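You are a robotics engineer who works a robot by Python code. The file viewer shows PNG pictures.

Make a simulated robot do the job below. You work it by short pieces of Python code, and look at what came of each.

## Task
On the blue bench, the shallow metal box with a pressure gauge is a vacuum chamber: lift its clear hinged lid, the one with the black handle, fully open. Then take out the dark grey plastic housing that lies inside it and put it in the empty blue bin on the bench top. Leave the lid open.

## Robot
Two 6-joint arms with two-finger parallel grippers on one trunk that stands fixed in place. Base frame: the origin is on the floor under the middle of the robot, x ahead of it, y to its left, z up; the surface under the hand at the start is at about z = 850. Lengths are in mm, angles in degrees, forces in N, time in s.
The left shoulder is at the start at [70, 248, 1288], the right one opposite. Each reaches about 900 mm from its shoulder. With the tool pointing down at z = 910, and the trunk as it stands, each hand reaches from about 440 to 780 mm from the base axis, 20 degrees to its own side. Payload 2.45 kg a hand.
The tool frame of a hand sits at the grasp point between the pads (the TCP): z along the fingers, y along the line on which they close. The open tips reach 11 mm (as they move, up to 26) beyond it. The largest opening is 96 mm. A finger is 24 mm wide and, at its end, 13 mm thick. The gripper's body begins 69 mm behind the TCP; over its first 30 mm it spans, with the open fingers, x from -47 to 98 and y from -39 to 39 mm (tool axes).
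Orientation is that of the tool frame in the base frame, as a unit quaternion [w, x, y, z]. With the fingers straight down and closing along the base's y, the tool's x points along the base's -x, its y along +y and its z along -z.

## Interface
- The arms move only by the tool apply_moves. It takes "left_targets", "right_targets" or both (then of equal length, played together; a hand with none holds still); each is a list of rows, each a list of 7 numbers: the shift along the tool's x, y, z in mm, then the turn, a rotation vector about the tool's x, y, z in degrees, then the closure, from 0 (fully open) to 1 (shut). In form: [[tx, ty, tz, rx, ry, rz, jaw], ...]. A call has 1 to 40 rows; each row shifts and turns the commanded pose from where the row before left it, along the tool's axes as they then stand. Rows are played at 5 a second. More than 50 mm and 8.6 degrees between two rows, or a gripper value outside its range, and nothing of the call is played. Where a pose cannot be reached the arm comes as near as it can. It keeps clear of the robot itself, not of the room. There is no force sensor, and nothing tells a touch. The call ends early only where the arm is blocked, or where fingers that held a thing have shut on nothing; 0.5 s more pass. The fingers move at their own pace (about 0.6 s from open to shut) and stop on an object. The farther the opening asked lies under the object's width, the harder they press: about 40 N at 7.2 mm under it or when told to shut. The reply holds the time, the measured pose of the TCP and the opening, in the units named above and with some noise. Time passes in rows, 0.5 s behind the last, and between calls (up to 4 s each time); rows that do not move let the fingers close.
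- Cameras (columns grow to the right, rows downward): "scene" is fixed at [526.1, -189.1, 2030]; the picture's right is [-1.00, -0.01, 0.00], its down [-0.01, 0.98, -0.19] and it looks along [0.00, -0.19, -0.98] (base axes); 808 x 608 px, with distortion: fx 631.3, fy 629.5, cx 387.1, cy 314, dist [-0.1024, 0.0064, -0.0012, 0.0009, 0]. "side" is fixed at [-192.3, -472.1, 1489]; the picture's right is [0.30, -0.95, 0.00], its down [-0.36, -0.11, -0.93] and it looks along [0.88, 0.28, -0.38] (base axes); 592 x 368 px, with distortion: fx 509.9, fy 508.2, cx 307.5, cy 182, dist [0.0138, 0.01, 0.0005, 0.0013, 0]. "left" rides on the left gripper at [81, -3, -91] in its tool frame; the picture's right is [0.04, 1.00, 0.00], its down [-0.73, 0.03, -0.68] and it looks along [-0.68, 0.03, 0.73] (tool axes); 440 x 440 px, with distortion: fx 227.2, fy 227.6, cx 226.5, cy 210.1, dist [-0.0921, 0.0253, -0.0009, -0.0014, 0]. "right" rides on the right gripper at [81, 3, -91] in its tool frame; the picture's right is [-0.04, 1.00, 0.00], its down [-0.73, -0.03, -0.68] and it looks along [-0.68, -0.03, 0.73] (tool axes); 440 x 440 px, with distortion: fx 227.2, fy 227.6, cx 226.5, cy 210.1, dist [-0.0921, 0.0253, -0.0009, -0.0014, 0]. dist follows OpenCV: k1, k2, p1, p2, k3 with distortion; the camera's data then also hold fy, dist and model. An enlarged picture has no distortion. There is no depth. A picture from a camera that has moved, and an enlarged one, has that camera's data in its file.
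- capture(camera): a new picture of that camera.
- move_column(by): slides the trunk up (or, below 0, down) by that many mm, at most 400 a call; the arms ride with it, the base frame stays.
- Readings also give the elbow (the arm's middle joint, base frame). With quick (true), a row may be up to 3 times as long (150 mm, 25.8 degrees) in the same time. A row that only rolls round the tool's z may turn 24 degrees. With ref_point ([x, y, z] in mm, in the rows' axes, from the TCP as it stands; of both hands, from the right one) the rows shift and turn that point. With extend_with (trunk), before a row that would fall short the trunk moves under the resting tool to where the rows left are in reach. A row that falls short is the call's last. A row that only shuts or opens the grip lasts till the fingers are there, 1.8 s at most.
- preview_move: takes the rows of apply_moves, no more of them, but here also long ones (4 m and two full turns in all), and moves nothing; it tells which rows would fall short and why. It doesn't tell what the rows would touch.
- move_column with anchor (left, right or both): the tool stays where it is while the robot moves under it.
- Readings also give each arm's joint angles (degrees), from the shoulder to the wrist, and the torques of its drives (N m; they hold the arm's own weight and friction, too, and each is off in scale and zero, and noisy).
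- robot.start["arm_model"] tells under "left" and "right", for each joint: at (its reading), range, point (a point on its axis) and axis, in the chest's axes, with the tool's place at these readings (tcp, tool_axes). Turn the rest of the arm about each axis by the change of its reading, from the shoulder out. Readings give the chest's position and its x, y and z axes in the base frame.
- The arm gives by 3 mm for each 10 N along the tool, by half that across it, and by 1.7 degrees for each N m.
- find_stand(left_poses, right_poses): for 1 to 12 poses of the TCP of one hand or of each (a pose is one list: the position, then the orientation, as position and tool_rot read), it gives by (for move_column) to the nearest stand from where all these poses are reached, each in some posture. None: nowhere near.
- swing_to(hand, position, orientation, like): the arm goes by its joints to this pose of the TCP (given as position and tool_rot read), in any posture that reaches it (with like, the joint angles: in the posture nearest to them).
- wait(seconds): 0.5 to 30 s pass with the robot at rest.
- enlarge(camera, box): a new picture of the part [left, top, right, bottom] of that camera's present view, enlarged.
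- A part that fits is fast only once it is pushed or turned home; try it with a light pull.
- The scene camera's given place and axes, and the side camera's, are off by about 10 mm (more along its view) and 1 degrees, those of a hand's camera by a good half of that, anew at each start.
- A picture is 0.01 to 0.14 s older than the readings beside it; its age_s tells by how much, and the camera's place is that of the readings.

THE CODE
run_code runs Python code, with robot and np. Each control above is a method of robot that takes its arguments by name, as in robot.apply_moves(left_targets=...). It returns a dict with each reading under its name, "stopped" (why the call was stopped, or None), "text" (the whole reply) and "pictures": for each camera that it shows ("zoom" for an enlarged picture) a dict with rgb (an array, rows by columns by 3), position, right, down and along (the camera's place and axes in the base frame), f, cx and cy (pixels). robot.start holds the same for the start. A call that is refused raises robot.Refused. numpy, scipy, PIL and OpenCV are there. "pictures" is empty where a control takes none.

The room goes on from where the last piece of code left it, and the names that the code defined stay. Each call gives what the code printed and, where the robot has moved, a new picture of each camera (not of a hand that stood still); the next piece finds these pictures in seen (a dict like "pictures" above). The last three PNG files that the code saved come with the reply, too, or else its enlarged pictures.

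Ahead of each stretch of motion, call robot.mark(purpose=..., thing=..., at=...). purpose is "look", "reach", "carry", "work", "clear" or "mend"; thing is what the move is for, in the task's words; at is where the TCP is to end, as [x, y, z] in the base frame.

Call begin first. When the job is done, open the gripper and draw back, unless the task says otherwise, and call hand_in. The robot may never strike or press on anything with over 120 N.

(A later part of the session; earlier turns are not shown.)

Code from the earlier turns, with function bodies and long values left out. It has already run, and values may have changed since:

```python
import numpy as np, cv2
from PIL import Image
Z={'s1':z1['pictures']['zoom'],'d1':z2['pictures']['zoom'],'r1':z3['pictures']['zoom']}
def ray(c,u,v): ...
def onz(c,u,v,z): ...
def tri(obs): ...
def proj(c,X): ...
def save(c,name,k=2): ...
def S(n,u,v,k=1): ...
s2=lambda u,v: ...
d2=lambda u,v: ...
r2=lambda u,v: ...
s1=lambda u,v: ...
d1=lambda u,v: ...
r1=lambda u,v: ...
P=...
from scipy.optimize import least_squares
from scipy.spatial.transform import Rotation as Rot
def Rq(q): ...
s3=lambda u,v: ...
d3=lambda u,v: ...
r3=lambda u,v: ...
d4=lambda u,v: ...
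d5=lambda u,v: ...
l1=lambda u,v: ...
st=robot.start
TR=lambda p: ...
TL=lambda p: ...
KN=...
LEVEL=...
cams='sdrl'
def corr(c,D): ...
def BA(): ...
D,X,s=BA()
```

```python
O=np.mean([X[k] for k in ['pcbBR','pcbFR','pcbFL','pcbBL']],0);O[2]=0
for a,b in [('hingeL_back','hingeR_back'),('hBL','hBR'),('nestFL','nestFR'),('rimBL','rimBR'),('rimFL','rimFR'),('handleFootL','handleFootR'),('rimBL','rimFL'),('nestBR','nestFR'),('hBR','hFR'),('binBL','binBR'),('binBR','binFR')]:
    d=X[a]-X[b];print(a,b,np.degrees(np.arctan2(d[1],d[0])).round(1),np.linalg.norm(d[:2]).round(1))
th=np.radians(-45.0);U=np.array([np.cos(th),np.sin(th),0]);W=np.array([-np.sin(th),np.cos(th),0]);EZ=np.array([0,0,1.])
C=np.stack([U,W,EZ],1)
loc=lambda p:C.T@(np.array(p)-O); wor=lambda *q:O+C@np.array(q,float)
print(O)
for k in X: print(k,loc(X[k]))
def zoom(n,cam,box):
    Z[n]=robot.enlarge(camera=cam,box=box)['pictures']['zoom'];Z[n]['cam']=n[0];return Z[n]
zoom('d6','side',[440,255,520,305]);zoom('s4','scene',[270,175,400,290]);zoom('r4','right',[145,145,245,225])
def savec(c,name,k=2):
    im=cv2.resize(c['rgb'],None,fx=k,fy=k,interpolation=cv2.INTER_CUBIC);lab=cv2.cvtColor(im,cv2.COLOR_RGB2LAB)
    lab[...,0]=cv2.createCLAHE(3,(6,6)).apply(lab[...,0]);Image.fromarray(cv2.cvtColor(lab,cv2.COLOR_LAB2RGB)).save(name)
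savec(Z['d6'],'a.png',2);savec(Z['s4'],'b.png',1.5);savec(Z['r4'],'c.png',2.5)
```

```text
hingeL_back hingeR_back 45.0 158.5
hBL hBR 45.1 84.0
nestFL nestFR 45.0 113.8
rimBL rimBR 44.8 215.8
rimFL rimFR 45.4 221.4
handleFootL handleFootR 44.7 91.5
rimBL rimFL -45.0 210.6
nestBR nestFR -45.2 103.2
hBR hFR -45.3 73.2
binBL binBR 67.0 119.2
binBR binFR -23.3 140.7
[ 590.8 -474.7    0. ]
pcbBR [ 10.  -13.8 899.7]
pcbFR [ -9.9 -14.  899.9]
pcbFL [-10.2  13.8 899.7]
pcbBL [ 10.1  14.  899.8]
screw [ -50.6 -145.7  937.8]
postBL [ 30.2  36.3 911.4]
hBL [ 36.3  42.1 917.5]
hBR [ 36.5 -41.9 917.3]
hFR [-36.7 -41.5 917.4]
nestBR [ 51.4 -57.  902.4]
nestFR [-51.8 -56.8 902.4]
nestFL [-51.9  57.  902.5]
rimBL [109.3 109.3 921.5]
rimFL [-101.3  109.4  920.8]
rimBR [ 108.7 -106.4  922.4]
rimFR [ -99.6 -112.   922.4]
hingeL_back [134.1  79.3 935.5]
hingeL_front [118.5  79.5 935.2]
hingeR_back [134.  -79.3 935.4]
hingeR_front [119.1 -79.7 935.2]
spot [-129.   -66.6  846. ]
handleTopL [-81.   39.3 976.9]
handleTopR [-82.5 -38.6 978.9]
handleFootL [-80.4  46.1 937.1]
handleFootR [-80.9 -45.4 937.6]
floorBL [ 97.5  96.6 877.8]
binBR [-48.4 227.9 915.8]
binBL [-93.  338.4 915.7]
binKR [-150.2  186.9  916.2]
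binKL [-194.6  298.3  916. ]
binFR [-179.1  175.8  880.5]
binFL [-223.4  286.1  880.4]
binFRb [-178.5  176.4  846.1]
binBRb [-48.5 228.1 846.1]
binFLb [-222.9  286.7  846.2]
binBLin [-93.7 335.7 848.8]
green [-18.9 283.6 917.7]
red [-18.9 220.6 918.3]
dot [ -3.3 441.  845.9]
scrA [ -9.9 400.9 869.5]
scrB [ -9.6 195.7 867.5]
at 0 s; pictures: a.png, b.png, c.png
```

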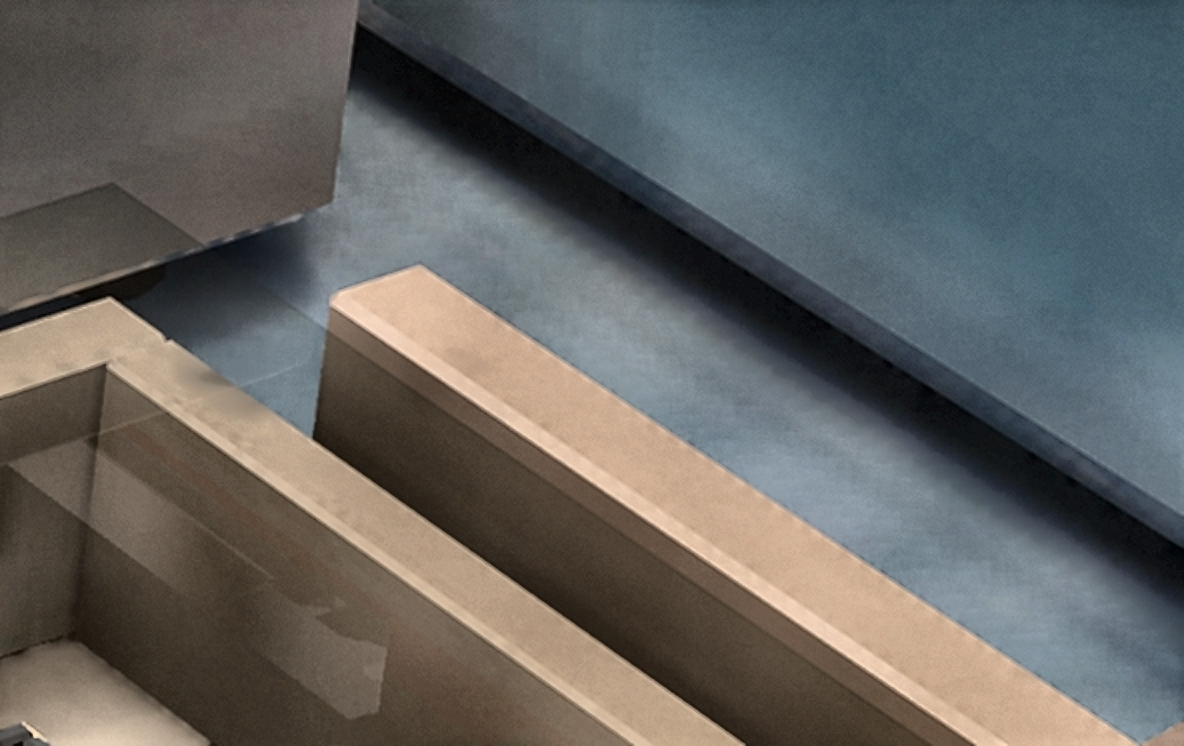

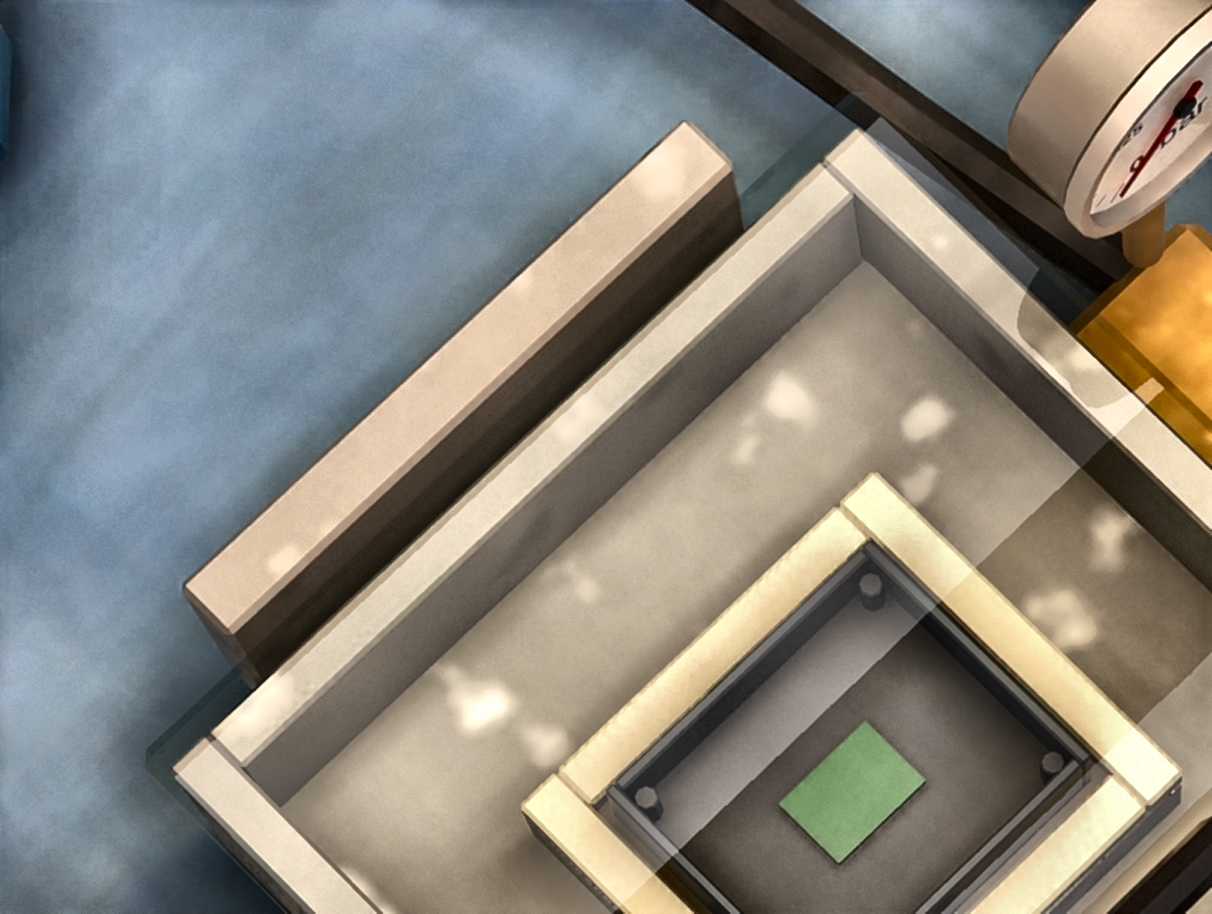

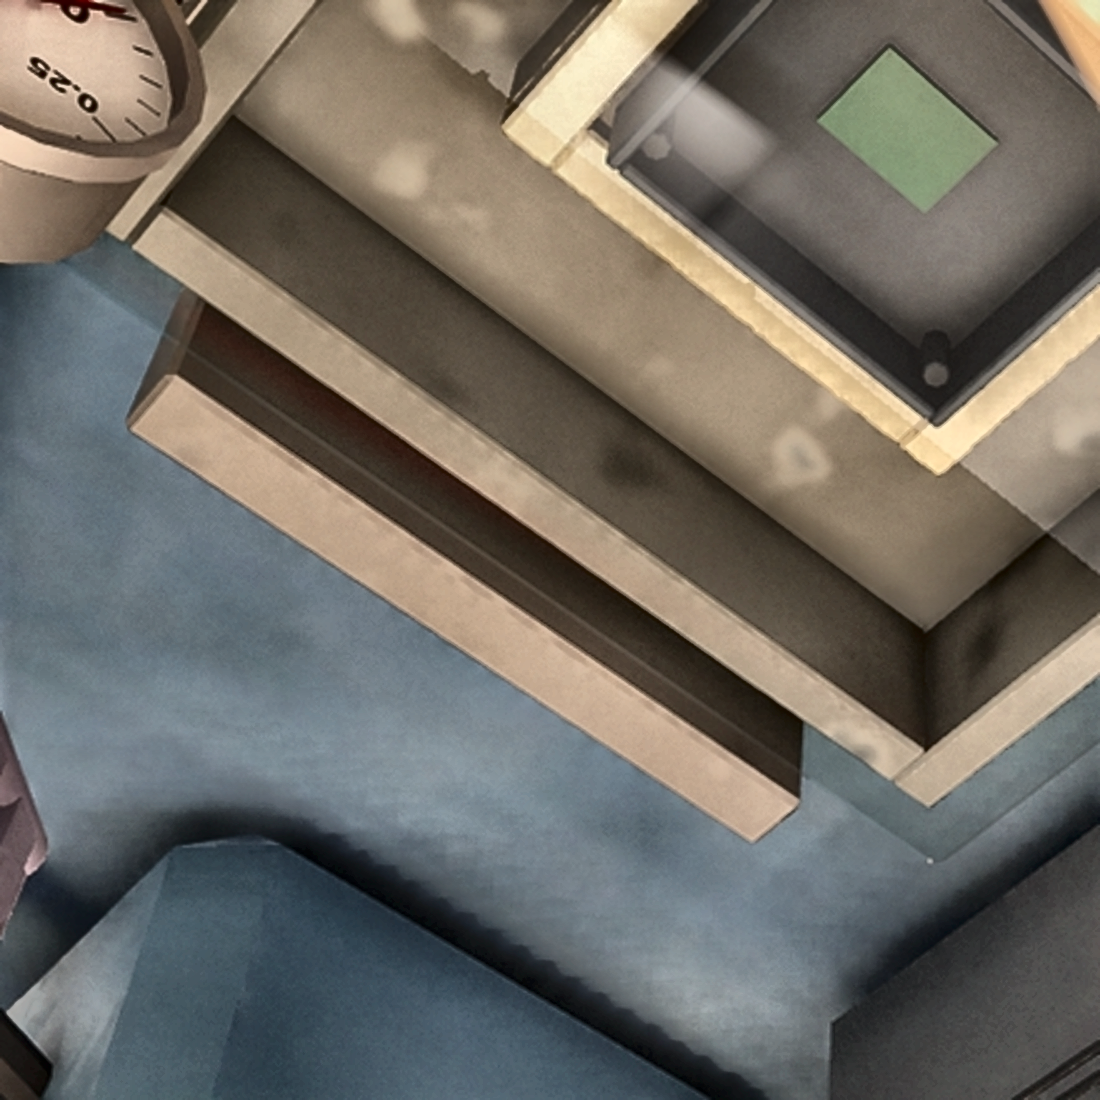

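```python
d6=lambda u,v:S('d6',u,v,2); s4=lambda u,v:S('s4',u,v,1.5); r4=lambda u,v:S('r4',u,v,2.5)
def T(*o):
    x,e=tri([(corr(c,D),u,v) for c,u,v in o]);return loc(x),e
def Zp(o,z): return loc(onz(corr(o[0],D),o[1],o[2],z))
print('lidBL',T(d6(114,183),s4(147,750),r4(931,862)))
print('lidFL',T(d3(840,464),r2(1077,697)),T(d3(840,464),r3(219,334),s1(378,597)))
print('lidBR',Zp(s4(858,90),937))
print('gauge centre',T(s4(1186,104),d1(485,240),r1(76,235)))
print('gauge top',Zp(s1(530,18),1020),Zp(s1(454,90),1020))
print('lever end',Zp(r1(93,48),937))
# bar silhouettes -> tangent lines in the (u,z) plane
L=[]
for o,sg in [(s2(750,612),1),(s2(775,660),-1),(d2(340,208),1),(d2(300,254),-1),(r2(750,557),1),(r2(775,523),-1)]:
    p,d=ray(corr(o[0],D),o[1],o[2]);p=loc(p)[[0,2]];d=(C.T@d)[[0,2]];d/=np.linalg.norm(d);n=np.array([-d[1],d[0]])
    L.append((np.r_[n,sg],n@p))
A=np.array([l[0] for l in L]);b=np.array([l[1] for l in L]);x=np.linalg.lstsq(A,b,rcond=None)[0];print('bar u,z,r',x,A@x-b)
print('grey box top',T(S('s0',189,236),S('d0',471,195)),T(S('s0',279,336),S('d0',379,219),S('r0',303,254)))
print('white box',T(S('s0',363,74),S('r0',46,193)),Zp(S('r0',94,84),1000))
print('pump',Zp(S('s0',245,165),960),Zp(S('s0',130,270),960))
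M=st['arm_model']['right'];CP=np.array(st['chest position']);CA=np.array(st['chest axes']).T
def fk(q,full=False):
    R=np.eye(3);t=np.zeros(3);pts=[]
    for i in range(7):
        a=np.array(M['axis'][i]);p=np.array(M['point'][i]);pts.append(CP+CA@(R@p+t))
        if i==2: continue
        Ri=Rot.from_rotvec(a/np.linalg.norm(a)*np.radians(q[i]-M['at'][i])).as_matrix()
        t=t+R@(p-Ri@p);R=R@Ri
    p=CP+CA@(R@np.array(M['tcp'])+t);Rt=CA@R@np.array(M['tool_axes']).T
    return (p,Rt,pts) if full else (p,Rt)
IDX=[0,1,3,4,5,6];lo=np.array(M['range'])[IDX,0];hi=np.array(M['range'])[IDX,1]
def ik(p,R,q0):
    def f(x):
        q=np.zeros(7);q[IDX]=x;a,B=fk(q);return np.r_[a-p,200*Rot.from_matrix(B@R.T).as_rotvec()]
    s=least_squares(f,np.clip(np.array(q0)[IDX],lo+.01,hi-.01),bounds=(lo,hi));q=np.zeros(7);q[IDX]=s.x;return q,np.linalg.norm(s.fun)
print(fk(st['right_joint angles'])[0])
def toolR(beta,phi=0):
    b,f=np.radians([beta,phi]);back=np.cos(f)*(-np.cos(b)*U+np.sin(b)*EZ)-np.sin(f)*W
    y=-np.sin(b)*U-np.cos(b)*EZ;z=-back;return np.stack([np.cross(y,z),y,z],1)
BAR=np.array([-81,972.]);H=np.array([120,929.])
def barat(t,H=H):
    t=np.radians(t);d=BAR-H;return H+np.array([d[0]*np.cos(t)+d[1]*np.sin(t),-d[0]*np.sin(t)+d[1]*np.cos(t)])
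for phi in (0,20):
  q=st['right_joint angles']
  for t,be in [(0,35),(20,44),(40,53),(60,61),(80,69),(90,73),(95,75),(98,76),(100,78),(105,83)]:
    R=toolR(be,phi);bu,bz=barat(t);p=wor(bu,-15,bz)-8*R[:,2];q,e=ik(p,R,q);pts=fk(q,1)[2]
    print(phi,t,p,q,round(e,1),'elbow',pts[3],round(np.linalg.norm(pts[5]-pts[1])))
```

```text
lidBL (array([111.2, 111.9, 937.2]), [0.5, 0.6, 0.2])
lidFL (array([-103.1,  114. ,  935.5]), [0.5, 0.5]) (array([-104.9,  112.3,  937.2]), [0.2, 1.7, 1.8])
lidBR [ 111.1 -112.4  937. ]
gauge centre (array([  38.7, -147.2,  997.2]), [1.2, 0.4, 1.6])
gauge top [  56.6 -171.5 1020. ] [  56.3 -111.6 1020. ]
lever end [ -53.4 -205.   937. ]
bar u,z,r [-80.3 973.1   5.1] [-0.5  0.  -0.1 -0.   0.5 -0. ]
grey box top (array([ 219.9,  179.7, 1049.1]), [0.9, 0.9]) (array([  -8.7,  189.5, 1058.5]), [3.6, 17.6, 19.6])
white box (array([ 231.3, -225.5, 1037.2]), [2.5, 2.5]) [  18.1 -234.4 1000. ]
pump [290.5  20.8 960. ] [291.1 300.5 960. ]
[ 442.2 -467.4 1250.5]
0 0 [ 518.3 -423.4  976.6] [ 113.6   13.5    0.   123.3 -147.5  -66.6   91.2] 0.0 elbow [ 417.  -337.5 1405.5] 385
0 20 [ 537.8 -442.9 1043.7] [ 129.7   22.2    0.   123.  -140.2  -50.    70.9] 0.0 elbow [ 357.2 -392.  1485.9] 387
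0 40 [ 572.3 -477.4 1097.5] [ 139.4   29.1    0.   112.1 -114.6  -35.8   35.7] 0.0 elbow [ 307.1 -432.5 1516.6] 438
0 60 [ 617.6 -522.7 1131.6] [138.9  31.3   0.   93.4 -74.5 -32.6  -9.6] 0.0 elbow [ 303.9 -445.3 1509.3] 519
0 80 [ 668.3 -573.4 1141.9] [128.4  30.7   0.   65.8 -37.1 -43.2 -49.1] 0.0 elbow [ 342.4 -441.5 1464. ] 611
0 90 [ 693.8 -598.9 1137.7] [117.9  29.7   0.   45.1 -22.4 -54.7 -63.1] 0.0 elbow [ 372.7 -436.3 1412.7] 659
0 95 [ 706.2 -611.4 1133.2] [108.6  29.1   0.   27.7 -14.5 -64.7 -69.3] 0.0 elbow [ 390.8 -432.6 1363.1] 682
0 98 [ 713.5 -618.7 1129.8] [ 99.3  28.8   0.   10.4  -8.6 -73.7 -72.6] 3.7 elbow [ 399.8 -430.8 1310.5] 690
0 100 [ 718.5 -623.6 1127.3] [ 99.1  29.1   0.   10.4  -7.9 -73.4 -73.1] 13.0 elbow [ 398.8 -432.7 1309. ] 690
0 105 [ 730.5 -635.6 1120. ] [ 98.4  29.9   0.   10.4  -6.2 -72.8 -74.1] 36.2 elbow [ 396.6 -437.1 1304.8] 690
20 0 [ 516.6 -425.6  976.3] [ 113.4   20.4    0.   126.3 -164.   -71.9   93. ] 33.5 elbow [ 405.2 -380.7 1399.4] 370
20 20 [ 536.1 -445.1 1043.4] [ 135.    41.2    0.   126.4 -164.   -47.    67.9] 13.3 elbow [ 291.5 -497.5 1465.7] 370
20 40 [ 570.6 -479.6 1097.1] [ 145.6   47.8    0.   116.2 -141.4  -28.4   41.4] 0.0 elbow [ 238.  -528.2 1478.5] 419
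20 60 [ 615.8 -524.8 1131.1] [144.9  45.    0.   97.6 -78.2 -18.  -18.1] 0.0 elbow [ 247.9 -515.7 1487. ] 501
20 80 [ 666.4 -575.5 1141.4] [133.3  40.2   0.   71.2 -17.8 -31.5 -72.6] 0.0 elbow [ 300.  -492.4 1461.8] 596
20 90 [ 691.9 -601.  1137.2] [122.9  37.8   0.   52.7  -3.1 -44.6 -82.7] 0.0 elbow [ 335.9 -480.1 1423.1] 644
20 95 [ 704.4 -613.4 1132.7] [115.5  36.5   0.   39.8   3.3 -53.4 -85.3] 0.0 elbow [ 355.6 -473.7 1389.4] 667
20 98 [ 711.7 -620.7 1129.4] [109.3  35.8   0.   29.2   7.4 -60.  -86.2] 0.0 elbow [ 367.7 -469.7 1358.9] 681
20 100 [ 716.6 -625.6 1126.8] [ 98.6  35.    0.   10.4  13.5 -71.5 -85. ] 2.9 elbow [ 378.6 -465.7 1303.2] 690
20 105 [ 728.6 -637.6 1119.5] [ 97.8  35.4   0.   10.4  14.6 -71.  -84.1] 26.0 elbow [ 377.3 -467.8 1298.6] 690
at 0 s; pictures: none, as the robot has not moved
```

```python
from scipy.spatial.transform import Slerp
cmd={'p':np.array(st['right_position'],float),'R':Rq(st['right_tool_rot']),'j':0.}
def torows(poses):
    p,R=cmd['p'],cmd['R'];rows=[]
    for p2,R2,j in poses:
        rows.append([*map(float,R.T@(p2-p)),*map(float,np.degrees(Rot.from_matrix(R.T@R2).as_rotvec())),float(j)]);p,R=p2,R2
    return rows
def show(r):
    p=np.array(r['right_position']);R=Rq(r['right_tool_rot'])
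    print('stopped',r['stopped'],'| tcp',p,'loc',loc(p),'err(tool)',cmd['R'].T@(p-cmd['p']),np.degrees(Rot.from_matrix(cmd['R'].T@R).as_rotvec()),'gap',r['right_finger_gap'])
    print(r['right_joint angles'],r['right_joint torques'],r['chest position'])
def play(poses,**k):
    global last
    r=robot.apply_moves(right_targets=torows(poses),**k);cmd['p'],cmd['R'],cmd['j']=poses[-1];last=r;show(r);return r
def bez(pts,t):
    pts=[np.array(p,float) for p in pts]
    while len(pts)>1: pts=[a*(1-t)+b*t for a,b in zip(pts,pts[1:])]
    return pts[0]
ease=lambda t:float(np.clip(t,0,1)**2*(3-2*np.clip(t,0,1)))
def slerp(R0,R1,t): return R0@Rot.from_rotvec(t*Rot.from_matrix(R0.T@R1).as_rotvec()).as_matrix()
jaw=lambda g:1-g/96
BAR=np.array([-80.5,973.]);WG=-12
Rg=toolR(40);pg=wor(BAR[0],WG,BAR[1])-8*Rg[:,2];pre=pg-50*Rg[:,2]
n=14;poses=[]
for i in range(1,n+1):
    t=ease(i/n);poses.append((bez([cmd['p'],pre-50*Rg[:,2],pre],t),slerp(cmd['R'],Rg,t),jaw(28)*t))
q=st['right_joint angles']
for p,R,j in poses: q,e=ik(p,R,q);print(loc(p),q,round(e,1))
pv=robot.preview_move(right_targets=torows(poses));print(pv['text'])
```

```text
[-108.7  -94.6 1243.8] [168.8  42.3   0.  106.9 -46.8 -66.6  12. ] 0.0
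[-113.   -87.9 1227.4] [167.4  41.3   0.  109.9 -49.5 -62.7  13.7] 0.0
[-119.1  -78.2 1203.3] [164.8  39.4   0.  114.  -53.9 -56.7  16.8] 0.0
[-125.7  -66.7 1174.5] [161.   36.2   0.  118.4 -60.6 -49.4  22. ] 0.0
[-131.8  -54.7 1143.8] [156.   31.8   0.  122.6 -70.4 -42.1  30.6] 0.0
[-136.7  -43.3 1113.7] [150.3  26.7   0.  126.1 -84.5 -36.4  43.8] 0.0
[-139.6  -33.3 1086.2] [ 144.4   21.4    0.   128.6 -101.6  -34.4   60.2] 0.0
[-140.5  -25.2 1062.7] [ 138.7   16.7    0.   130.2 -117.2  -36.5   75.2] 0.0
[-139.2  -19.2 1043.9] [ 133.6   13.1    0.   131.  -128.2  -41.3   85.1] 0.0
[-136.4  -15.3 1029.9] [ 129.3   10.9    0.   131.4 -135.   -47.    90.2] 0.0
[-132.7  -13.2 1020.3] [ 125.8    9.8    0.   131.4 -139.3  -52.6   92.3] 0.0
[-128.9  -12.3 1014.4] [ 123.4    9.6    0.   131.3 -142.   -57.1   92.7] 0.0
[-126.   -12.  1011.3] [ 121.8    9.7    0.   131.2 -143.6  -60.1   92.5] 0.0
[-124.9  -12.  1010.3] [ 121.3    9.8    0.   131.1 -144.2  -61.2   92.3] 0.0
every row is in reach
at 0 s; pictures: scene, side
```

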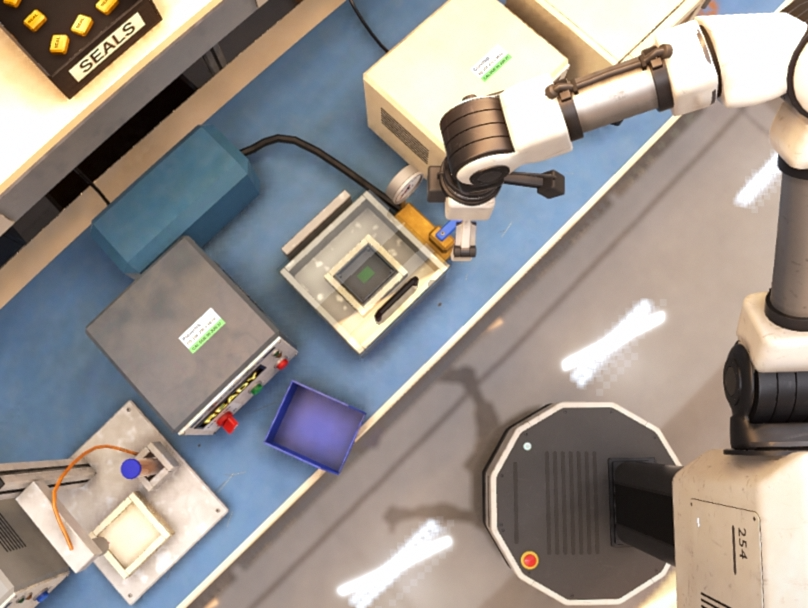

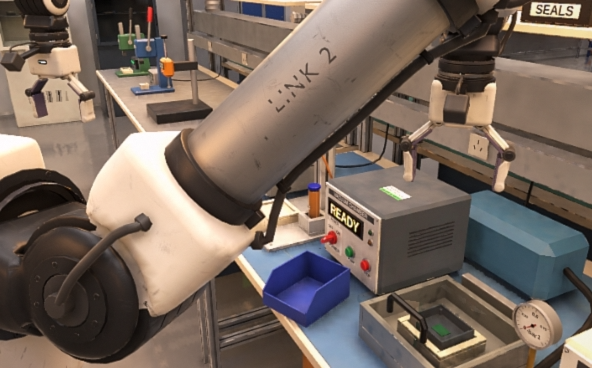

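```python
n=16;poses=[]
for i in range(1,n+1):
    t=ease(i/n);poses.append((bez([cmd['p'],pre-45*Rg[:,2],pre],t),slerp(cmd['R'],Rg,t),jaw(28)*t))
robot.mark(purpose='reach',thing='black handle of the clear hinged lid',at=pg.tolist())
r=play(poses)
zoom('r5','right',[130,60,330,260]);zoom('s5','scene',[320,230,480,360])
save(Z['r5'],'a.png',2);save(Z['s5'],'b.png',1)
```

```text
stopped None | tcp [ 493.2 -394.3 1011.9] loc [-125.9  -12.1 1011.9] err(tool) [ 0.1 -0.6 -1.8] [-0.1 -0.1  0. ] gap 27.6
[121.6, 10.4, 0.0, 132.2, -144.9, -62.2, 92.7] [17.36, -1.29, -1.82, 0.61, -0.07, -0.89, -0.02] [6.1, -0.4, 1288.4]
at 4 s; pictures: scene, right, side, a.png, b.png
```

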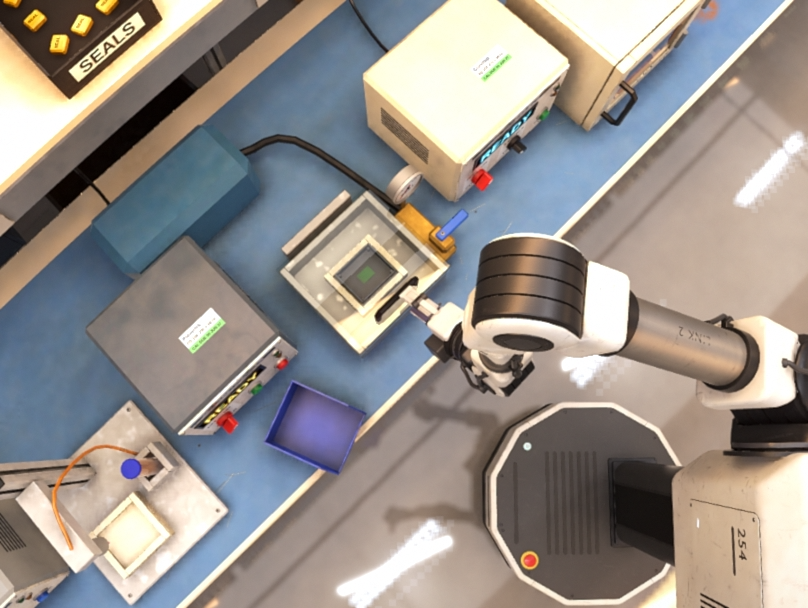

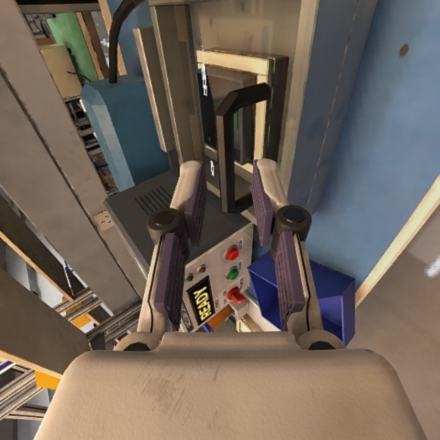

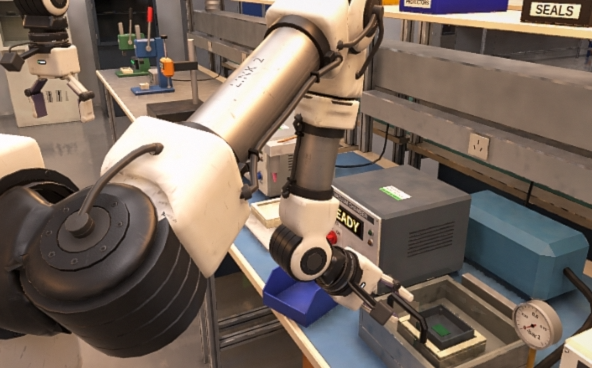

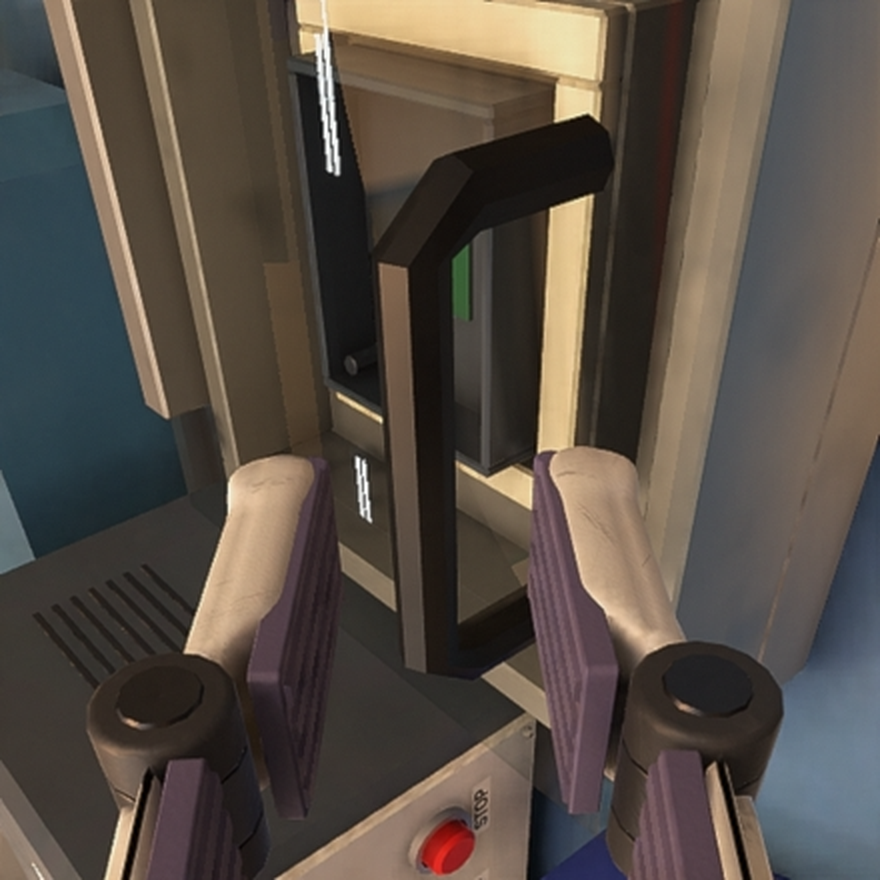

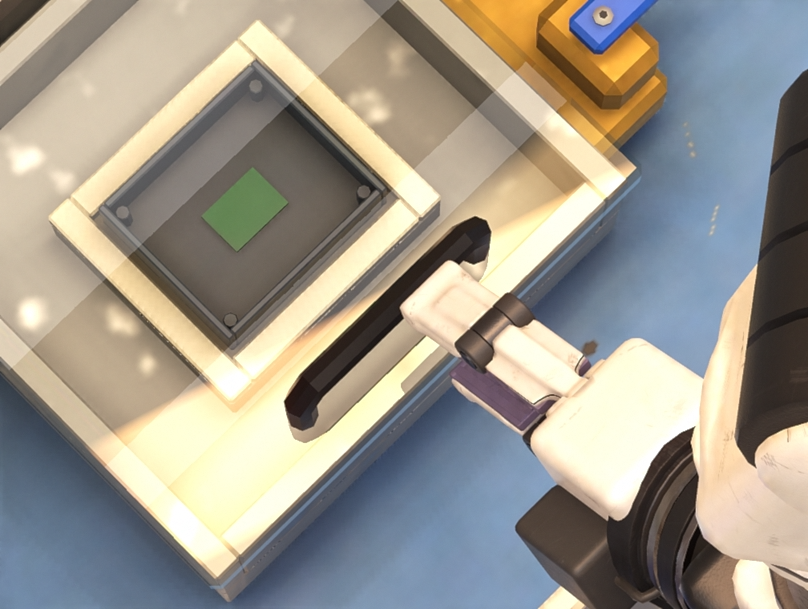

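```python
r5=lambda u,v:S('r5',u,v,2)
c=corr(Z['r5'],D)
for nme,p in [('barR',wor(-80.5,-38,973)),('barL',wor(-80.5,38,973)),('postBL',X['postBL']),('hBL',X['hBL']),('hFR',X['hFR']),('hBR',X['hBR']),('red',X['red']),('scrB',X['scrB']),('footR',X['handleFootR'])]:
    print(nme,(proj(c,p)[0]+.5)*2-.5)
L2=list(L)
for o,sg in [(r5(383,400),1),(r5(454,400),-1)]:
    p,d=ray(corr(o[0],D),o[1],o[2]);p=loc(p)[[0,2]];d=(C.T@d)[[0,2]];d/=np.linalg.norm(d);n=np.array([-d[1],d[0]])
    L2.append((np.r_[n,sg],n@p))
A=np.array([l[0] for l in L2]);b=np.array([l[1] for l in L2]);x=np.linalg.lstsq(A,b,rcond=None)[0];print('bar u,z,r',x,A@x-b)
pm=np.array(last['right_position']);Rm=Rq(last['right_tool_rot'])
for nme,o,xx in [('tipL',r5(326,458),11),('tipR',r5(535,455),11),('padbackL',r5(277,680),11),('padbackR',r5(587,668),11),('knL',r5(160,697),13),('knR',r5(707,685),13),('knRout',r5(782,700),12.5),('tipout',r5(636,470),11)]:
    p,d=ray(c,o[1],o[2]);p=Rm.T@(p-pm);d=Rm.T@d;print(nme,p+d*(xx-p[0])/d[0])
```

```text
barR [434.  261.2]
barL [444.8 643.6]
postBL [359.7 364.2]
hBL [333.4 382.2]
hFR [505.  112.2]
hBR [298.5  59.5]
red [458.1 848.9]
scrB [535.8 731.1]
footR [603.6 155.5]
bar u,z,r [-81.  976.    5.2] [-0.6 -0.4  1.5  1.2  0.6 -0.3 -1.6 -0.6]
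tipL [ 11.  -14.7  29.7]
tipR [11.  13.7 28.9]
padbackL [ 11.  -16.1 -14.1]
padbackR [ 11.   15.7 -13.3]
knL [ 13.  -26.9 -18.2]
knR [ 13.   26.5 -18.1]
knRout [ 12.5  33.3 -19.9]
tipout [11.  26.5 24.4]
at 4 s; pictures: none, as the robot has not moved
```

```python
P['postBL'].append(r5(351,364));P['hBL'].append(r5(326,383));P['hFR'].append(r5(493,109));P['hBR'].append(r5(289,58))
P['red'].append(r5(451,849));P['scrB'].append(r5(527,731));P['handleFootR'].append(r5(592,152));P['pcbFL'].append(r5(471,320));P['nestFR'].append(r5(604,10))
P['hingeL_front'].append(r5(165,418));P['hingeL_back'].append(r5(144,402))
Z['r6']=dict(seen['right'],cam='r')
P['spot'].append(S('r6',404,50));P['green'].append(S('r6',233,274));P['binBR'].append(S('r6',247,265))
P['hFL']=[s2(487,686),r5(490,475)];LEVEL[1].append('hFL')
D,X,s=BA();print(s.cost)
for c in D: print(c,[round(float(a),2) for a in D[c]])
O=np.mean([X[k] for k in ['pcbBR','pcbFR','pcbFL','pcbBL']],0);O[2]=0;print(O)
for k in X: print(k,loc(X[k]),tri([(corr(c,D),u,v) for c,u,v in P[k]])[1])
def barfit(obs):
    L=[]
    for o,sg in obs:
        p,d=ray(corr(o[0],D),o[1],o[2]);p=loc(p)[[0,2]];d=(C.T@d)[[0,2]];d/=np.linalg.norm(d);n=np.array([-d[1],d[0]])
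        L.append((np.r_[n,sg],n@p))
    A=np.array([l[0] for l in L]);b=np.array([l[1] for l in L]);x=np.linalg.lstsq(A,b,rcond=None)[0];return x,A@x-b
print(barfit([(s2(750,612),1),(s2(775,660),-1),(d2(340,208),1),(d2(300,254),-1),(r2(750,557),1),(r2(775,523),-1),(r5(383,400),1),(r5(454,400),-1)]))
print('lidBL',T(d6(114,183),s4(147,750),r4(931,862)))
print('lidFL',T(d3(840,464),r2(1077,697)))
```

```text
75.5152091643287
s [0.18, -1.4, 10.62, -0.57, -1.17, 0.5]
d [3.04, 5.81, 2.67, 0.34, 0.12, -0.17]
r [-0.75, -0.79, 6.34, -0.24, -0.16, -0.54]
l [-0.46, -1.78, 3.54, -0.05, -0.53, -0.12]
[ 590.8 -475.     0. ]
pcbBR [ 10.  -13.8 903.3] [0.3, 0.1, 0.4]
pcbFR [ -9.8 -14.  903.5] [0.4, 0.2, 0.6]
pcbFL [-10.3  14.  903.3] [0.3, 0.2, 0.5, 0.5]
pcbBL [ 10.1  13.9 903.4] [0.2, 0.2, 0.3]
screw [ -50.4 -145.3  940.6] [0.3, 0.4, 0.2]
postBL [ 30.   36.2 915.1] [0.2, 0.1, 0.2, 0.2]
hBL [ 36.1  42.3 920.8] [0.4, 0.5, 0.3, 0.5]
hBR [ 36.4 -41.7 920.5] [0.4, 0.4, 0.8, 0.2]
hFR [-36.5 -41.6 920.6] [0.2, 0.2, 0.2, 0.2]
nestBR [ 51.1 -56.9 906.2] [0.4, 0.3, 0.6]
nestFR [-51.3 -57.3 906.4] [0.7, 0.3, 0.6, 0.9]
nestFL [-51.7  56.7 906.2] [0.3, 0.3, 0.5]
rimBL [108.9 108.9 925.4] [0.0, 0.5, 0.5]
rimFL [-100.8  108.9  924.2] [1.0, 0.2, 0.8]
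rimBR [ 108.1 -106.1  926.2] [2.0, 2.0]
rimFR [ -99.3 -111.6  926.1] [0.7, 0.7]
hingeL_back [133.2  78.7 940.4] [0.5, 0.2, 0.3, 0.3]
hingeL_front [117.5  79.  940.1] [0.9, 0.3, 1.5, 0.7]
hingeR_back [132.9 -79.  940.1] [0.1, 0.1]
hingeR_front [118.  -79.4 939.9] [0.3, 0.3]
spot [-128.6  -66.5  849.1] [0.1, 0.1, 0.0]
handleTopL [-80.7  39.1 979.5] [0.4, 1.3, 1.5]
handleTopR [-82.2 -38.5 981.3] [0.3, 0.2, 0.4]
handleFootL [-80.   45.9 940. ] [0.5, 0.3, 0.4]
handleFootR [-80.5 -45.5 939.9] [0.4, 0.5, 0.4, 0.3]
floorBL [ 97.   96.1 882.3] [0.6, 0.6, 0.8]
binBR [-47.5 227.2 917.8] [0.5, 1.1, 1.0, 1.9]
binBL [-92.3 337.6 918.5] [0.2, 0.4, 0.4]
binKR [-149.4  186.4  918.7] [0.6, 0.2, 0.7]
binKL [-193.6  297.6  918.5] [0.5, 0.3, 0.2, 0.3]
binFR [-178.2  175.3  883.2] [0.2, 0.7, 0.6]
binFL [-222.3  285.3  883.1] [0.2, 0.3, 0.4, 0.3]
binFRb [-177.5  175.7  849.4] [0.1, 0.1]
binBRb [-47.8 227.8 849.4] [0.3, 0.3]
binFLb [-221.9  285.7  849.4] [0.1, 0.1]
binBLin [-93.2 334.5 852.7] [0.1, 0.1]
green [-18.6 282.4 922.1] [0.4, 1.3, 0.8, 0.4, 1.3]
red [-19.  219.7 922.2] [0.6, 1.0, 0.7, 0.4]
dot [ -2.6 440.4 849.4] [0.1, 0.1]
scrA [ -9.8 400.  873.6] [0.2, 0.2]
scrB [-10.2 193.8 873. ] [0.4, 0.3, 0.3]
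hFL [-36.9  41.8 920.5] [0.0, 0.0]
(array([-80.1, 976.4,   5.2]), array([-0.4, -0.3,  0.5,  0.2,  0.7, -0.2, -0.9,  0.2]))
lidBL (array([110.6, 111.3, 941.2]), [0.6, 0.7, 0.4])
lidFL (array([-102.6,  113.6,  938.3]), [0.5, 0.5])
at 4 s; pictures: none, as the robot has not moved
```

```python
BAR=np.array([-80.2,976.]);WG=-12
pg=wor(BAR[0],WG,BAR[1])-8.5*Rg[:,2]
p0=cmd['p'];n=5
poses=[(p0+(pg-p0)*ease(i/n),Rg,jaw(28)) for i in range(1,n+1)]+[(pg,Rg,jaw(8.5))]
robot.mark(purpose='reach',thing='black handle of the clear hinged lid',at=pg.tolist())
r=play(poses)
zoom('r7','right',[130,60,330,260]);zoom('d7','side',[350,260,480,365])
save(Z['r7'],'a.png',2);save(Z['d7'],'b.png',2)
```

```text
stopped None | tcp [ 519.7 -419.9  981.9] loc [-89.2 -11.3 981.9] err(tool) [-0.7  1.3 -2.2] [-0.1 -0.   0. ] gap 11.2
[117.4, 15.5, 0.0, 124.3, -147.2, -60.5, 88.0] [17.29, -1.87, -1.71, 0.7, -0.3, 0.01, -0.02] [5.7, -0.8, 1288.5]
at 7 s; pictures: scene, right, side, a.png, b.png
```

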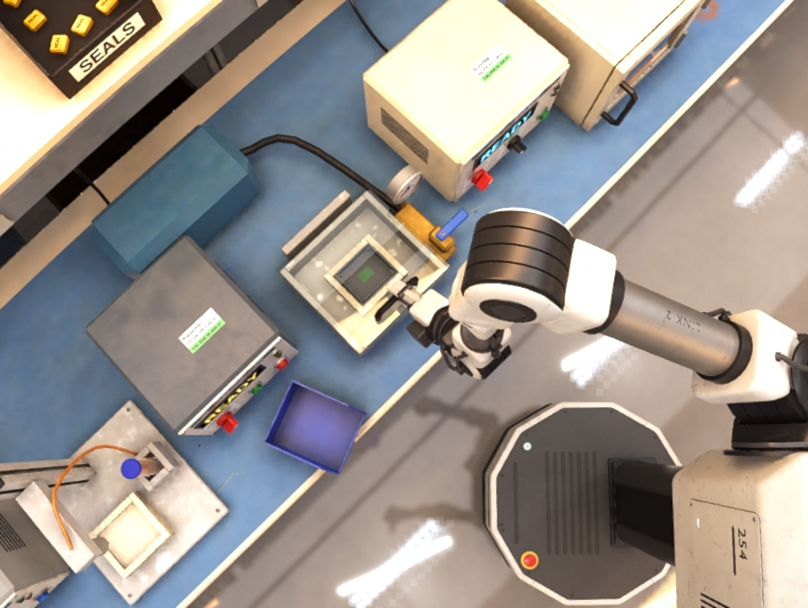

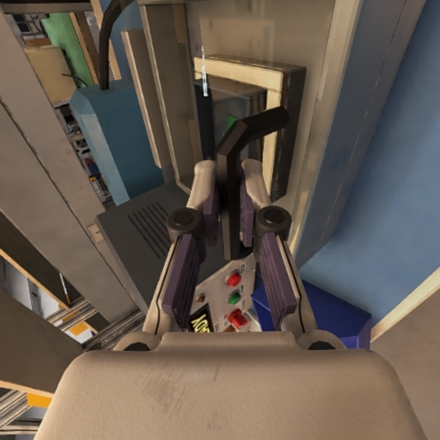

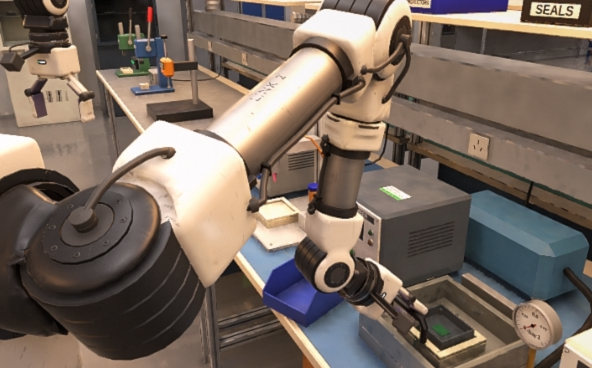

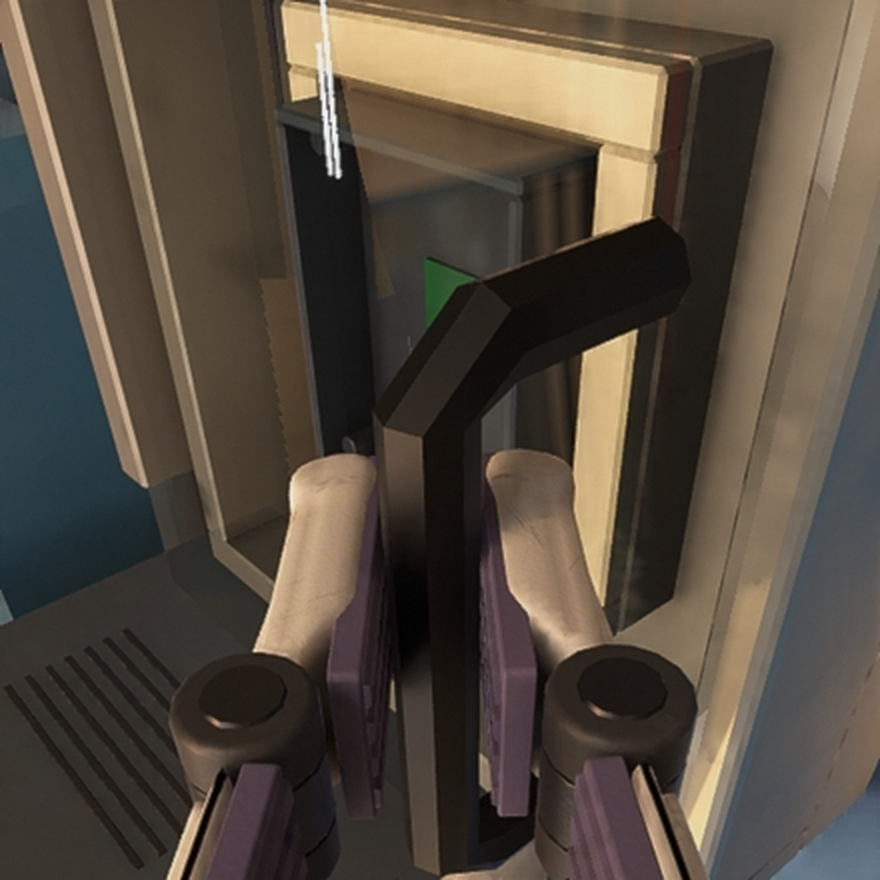

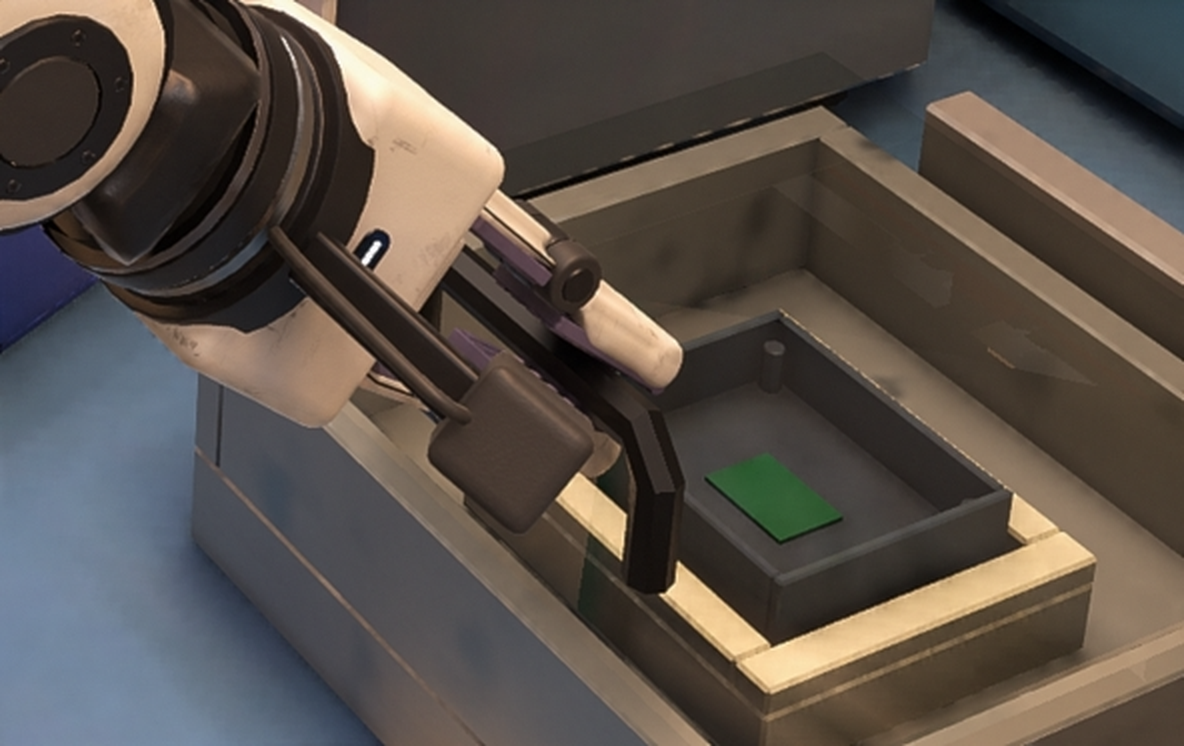

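```python
H=np.array([116,931.])
def arcpose(t,be,ph,H,dep=9.5,j=jaw(8.5)):
    R=toolR(be,ph);bu,bz=barat(t,H);return wor(bu,WG,bz)-dep*R[:,2],R,j
n=12;poses=[arcpose(48*ease(i/n),40+19*ease(i/n),9*ease(i/n)**2,H) for i in range(1,n+1)]
robot.mark(purpose='work',thing='clear hinged lid of the vacuum chamber',at=poses[-1][0].tolist())
r=play(poses)
zoom('r8','right',[130,60,330,260]);zoom('d8','side',[350,180,560,365]);zoom('s8','scene',[270,160,470,360])
save(Z['r8'],'a.png',2);savec(Z['d8'],'b.png',2.5);savec(Z['s8'],'c.png',1.5)
```

```text
stopped None | tcp [ 587.7 -490.5 1119.1] loc [   8.8  -13.1 1119.1] err(tool) [-1.3  1.8 -5.8] [-0.1  0.1  0.1] gap 11.2
[144.6, 37.7, 0.0, 107.4, -101.4, -27.4, 13.4] [15.96, -7.52, -1.7, -6.28, -0.85, -0.05, -0.02] [3.8, 0.7, 1288.7]
at 10 s; pictures: scene, right, side, a.png, b.png, c.png
```

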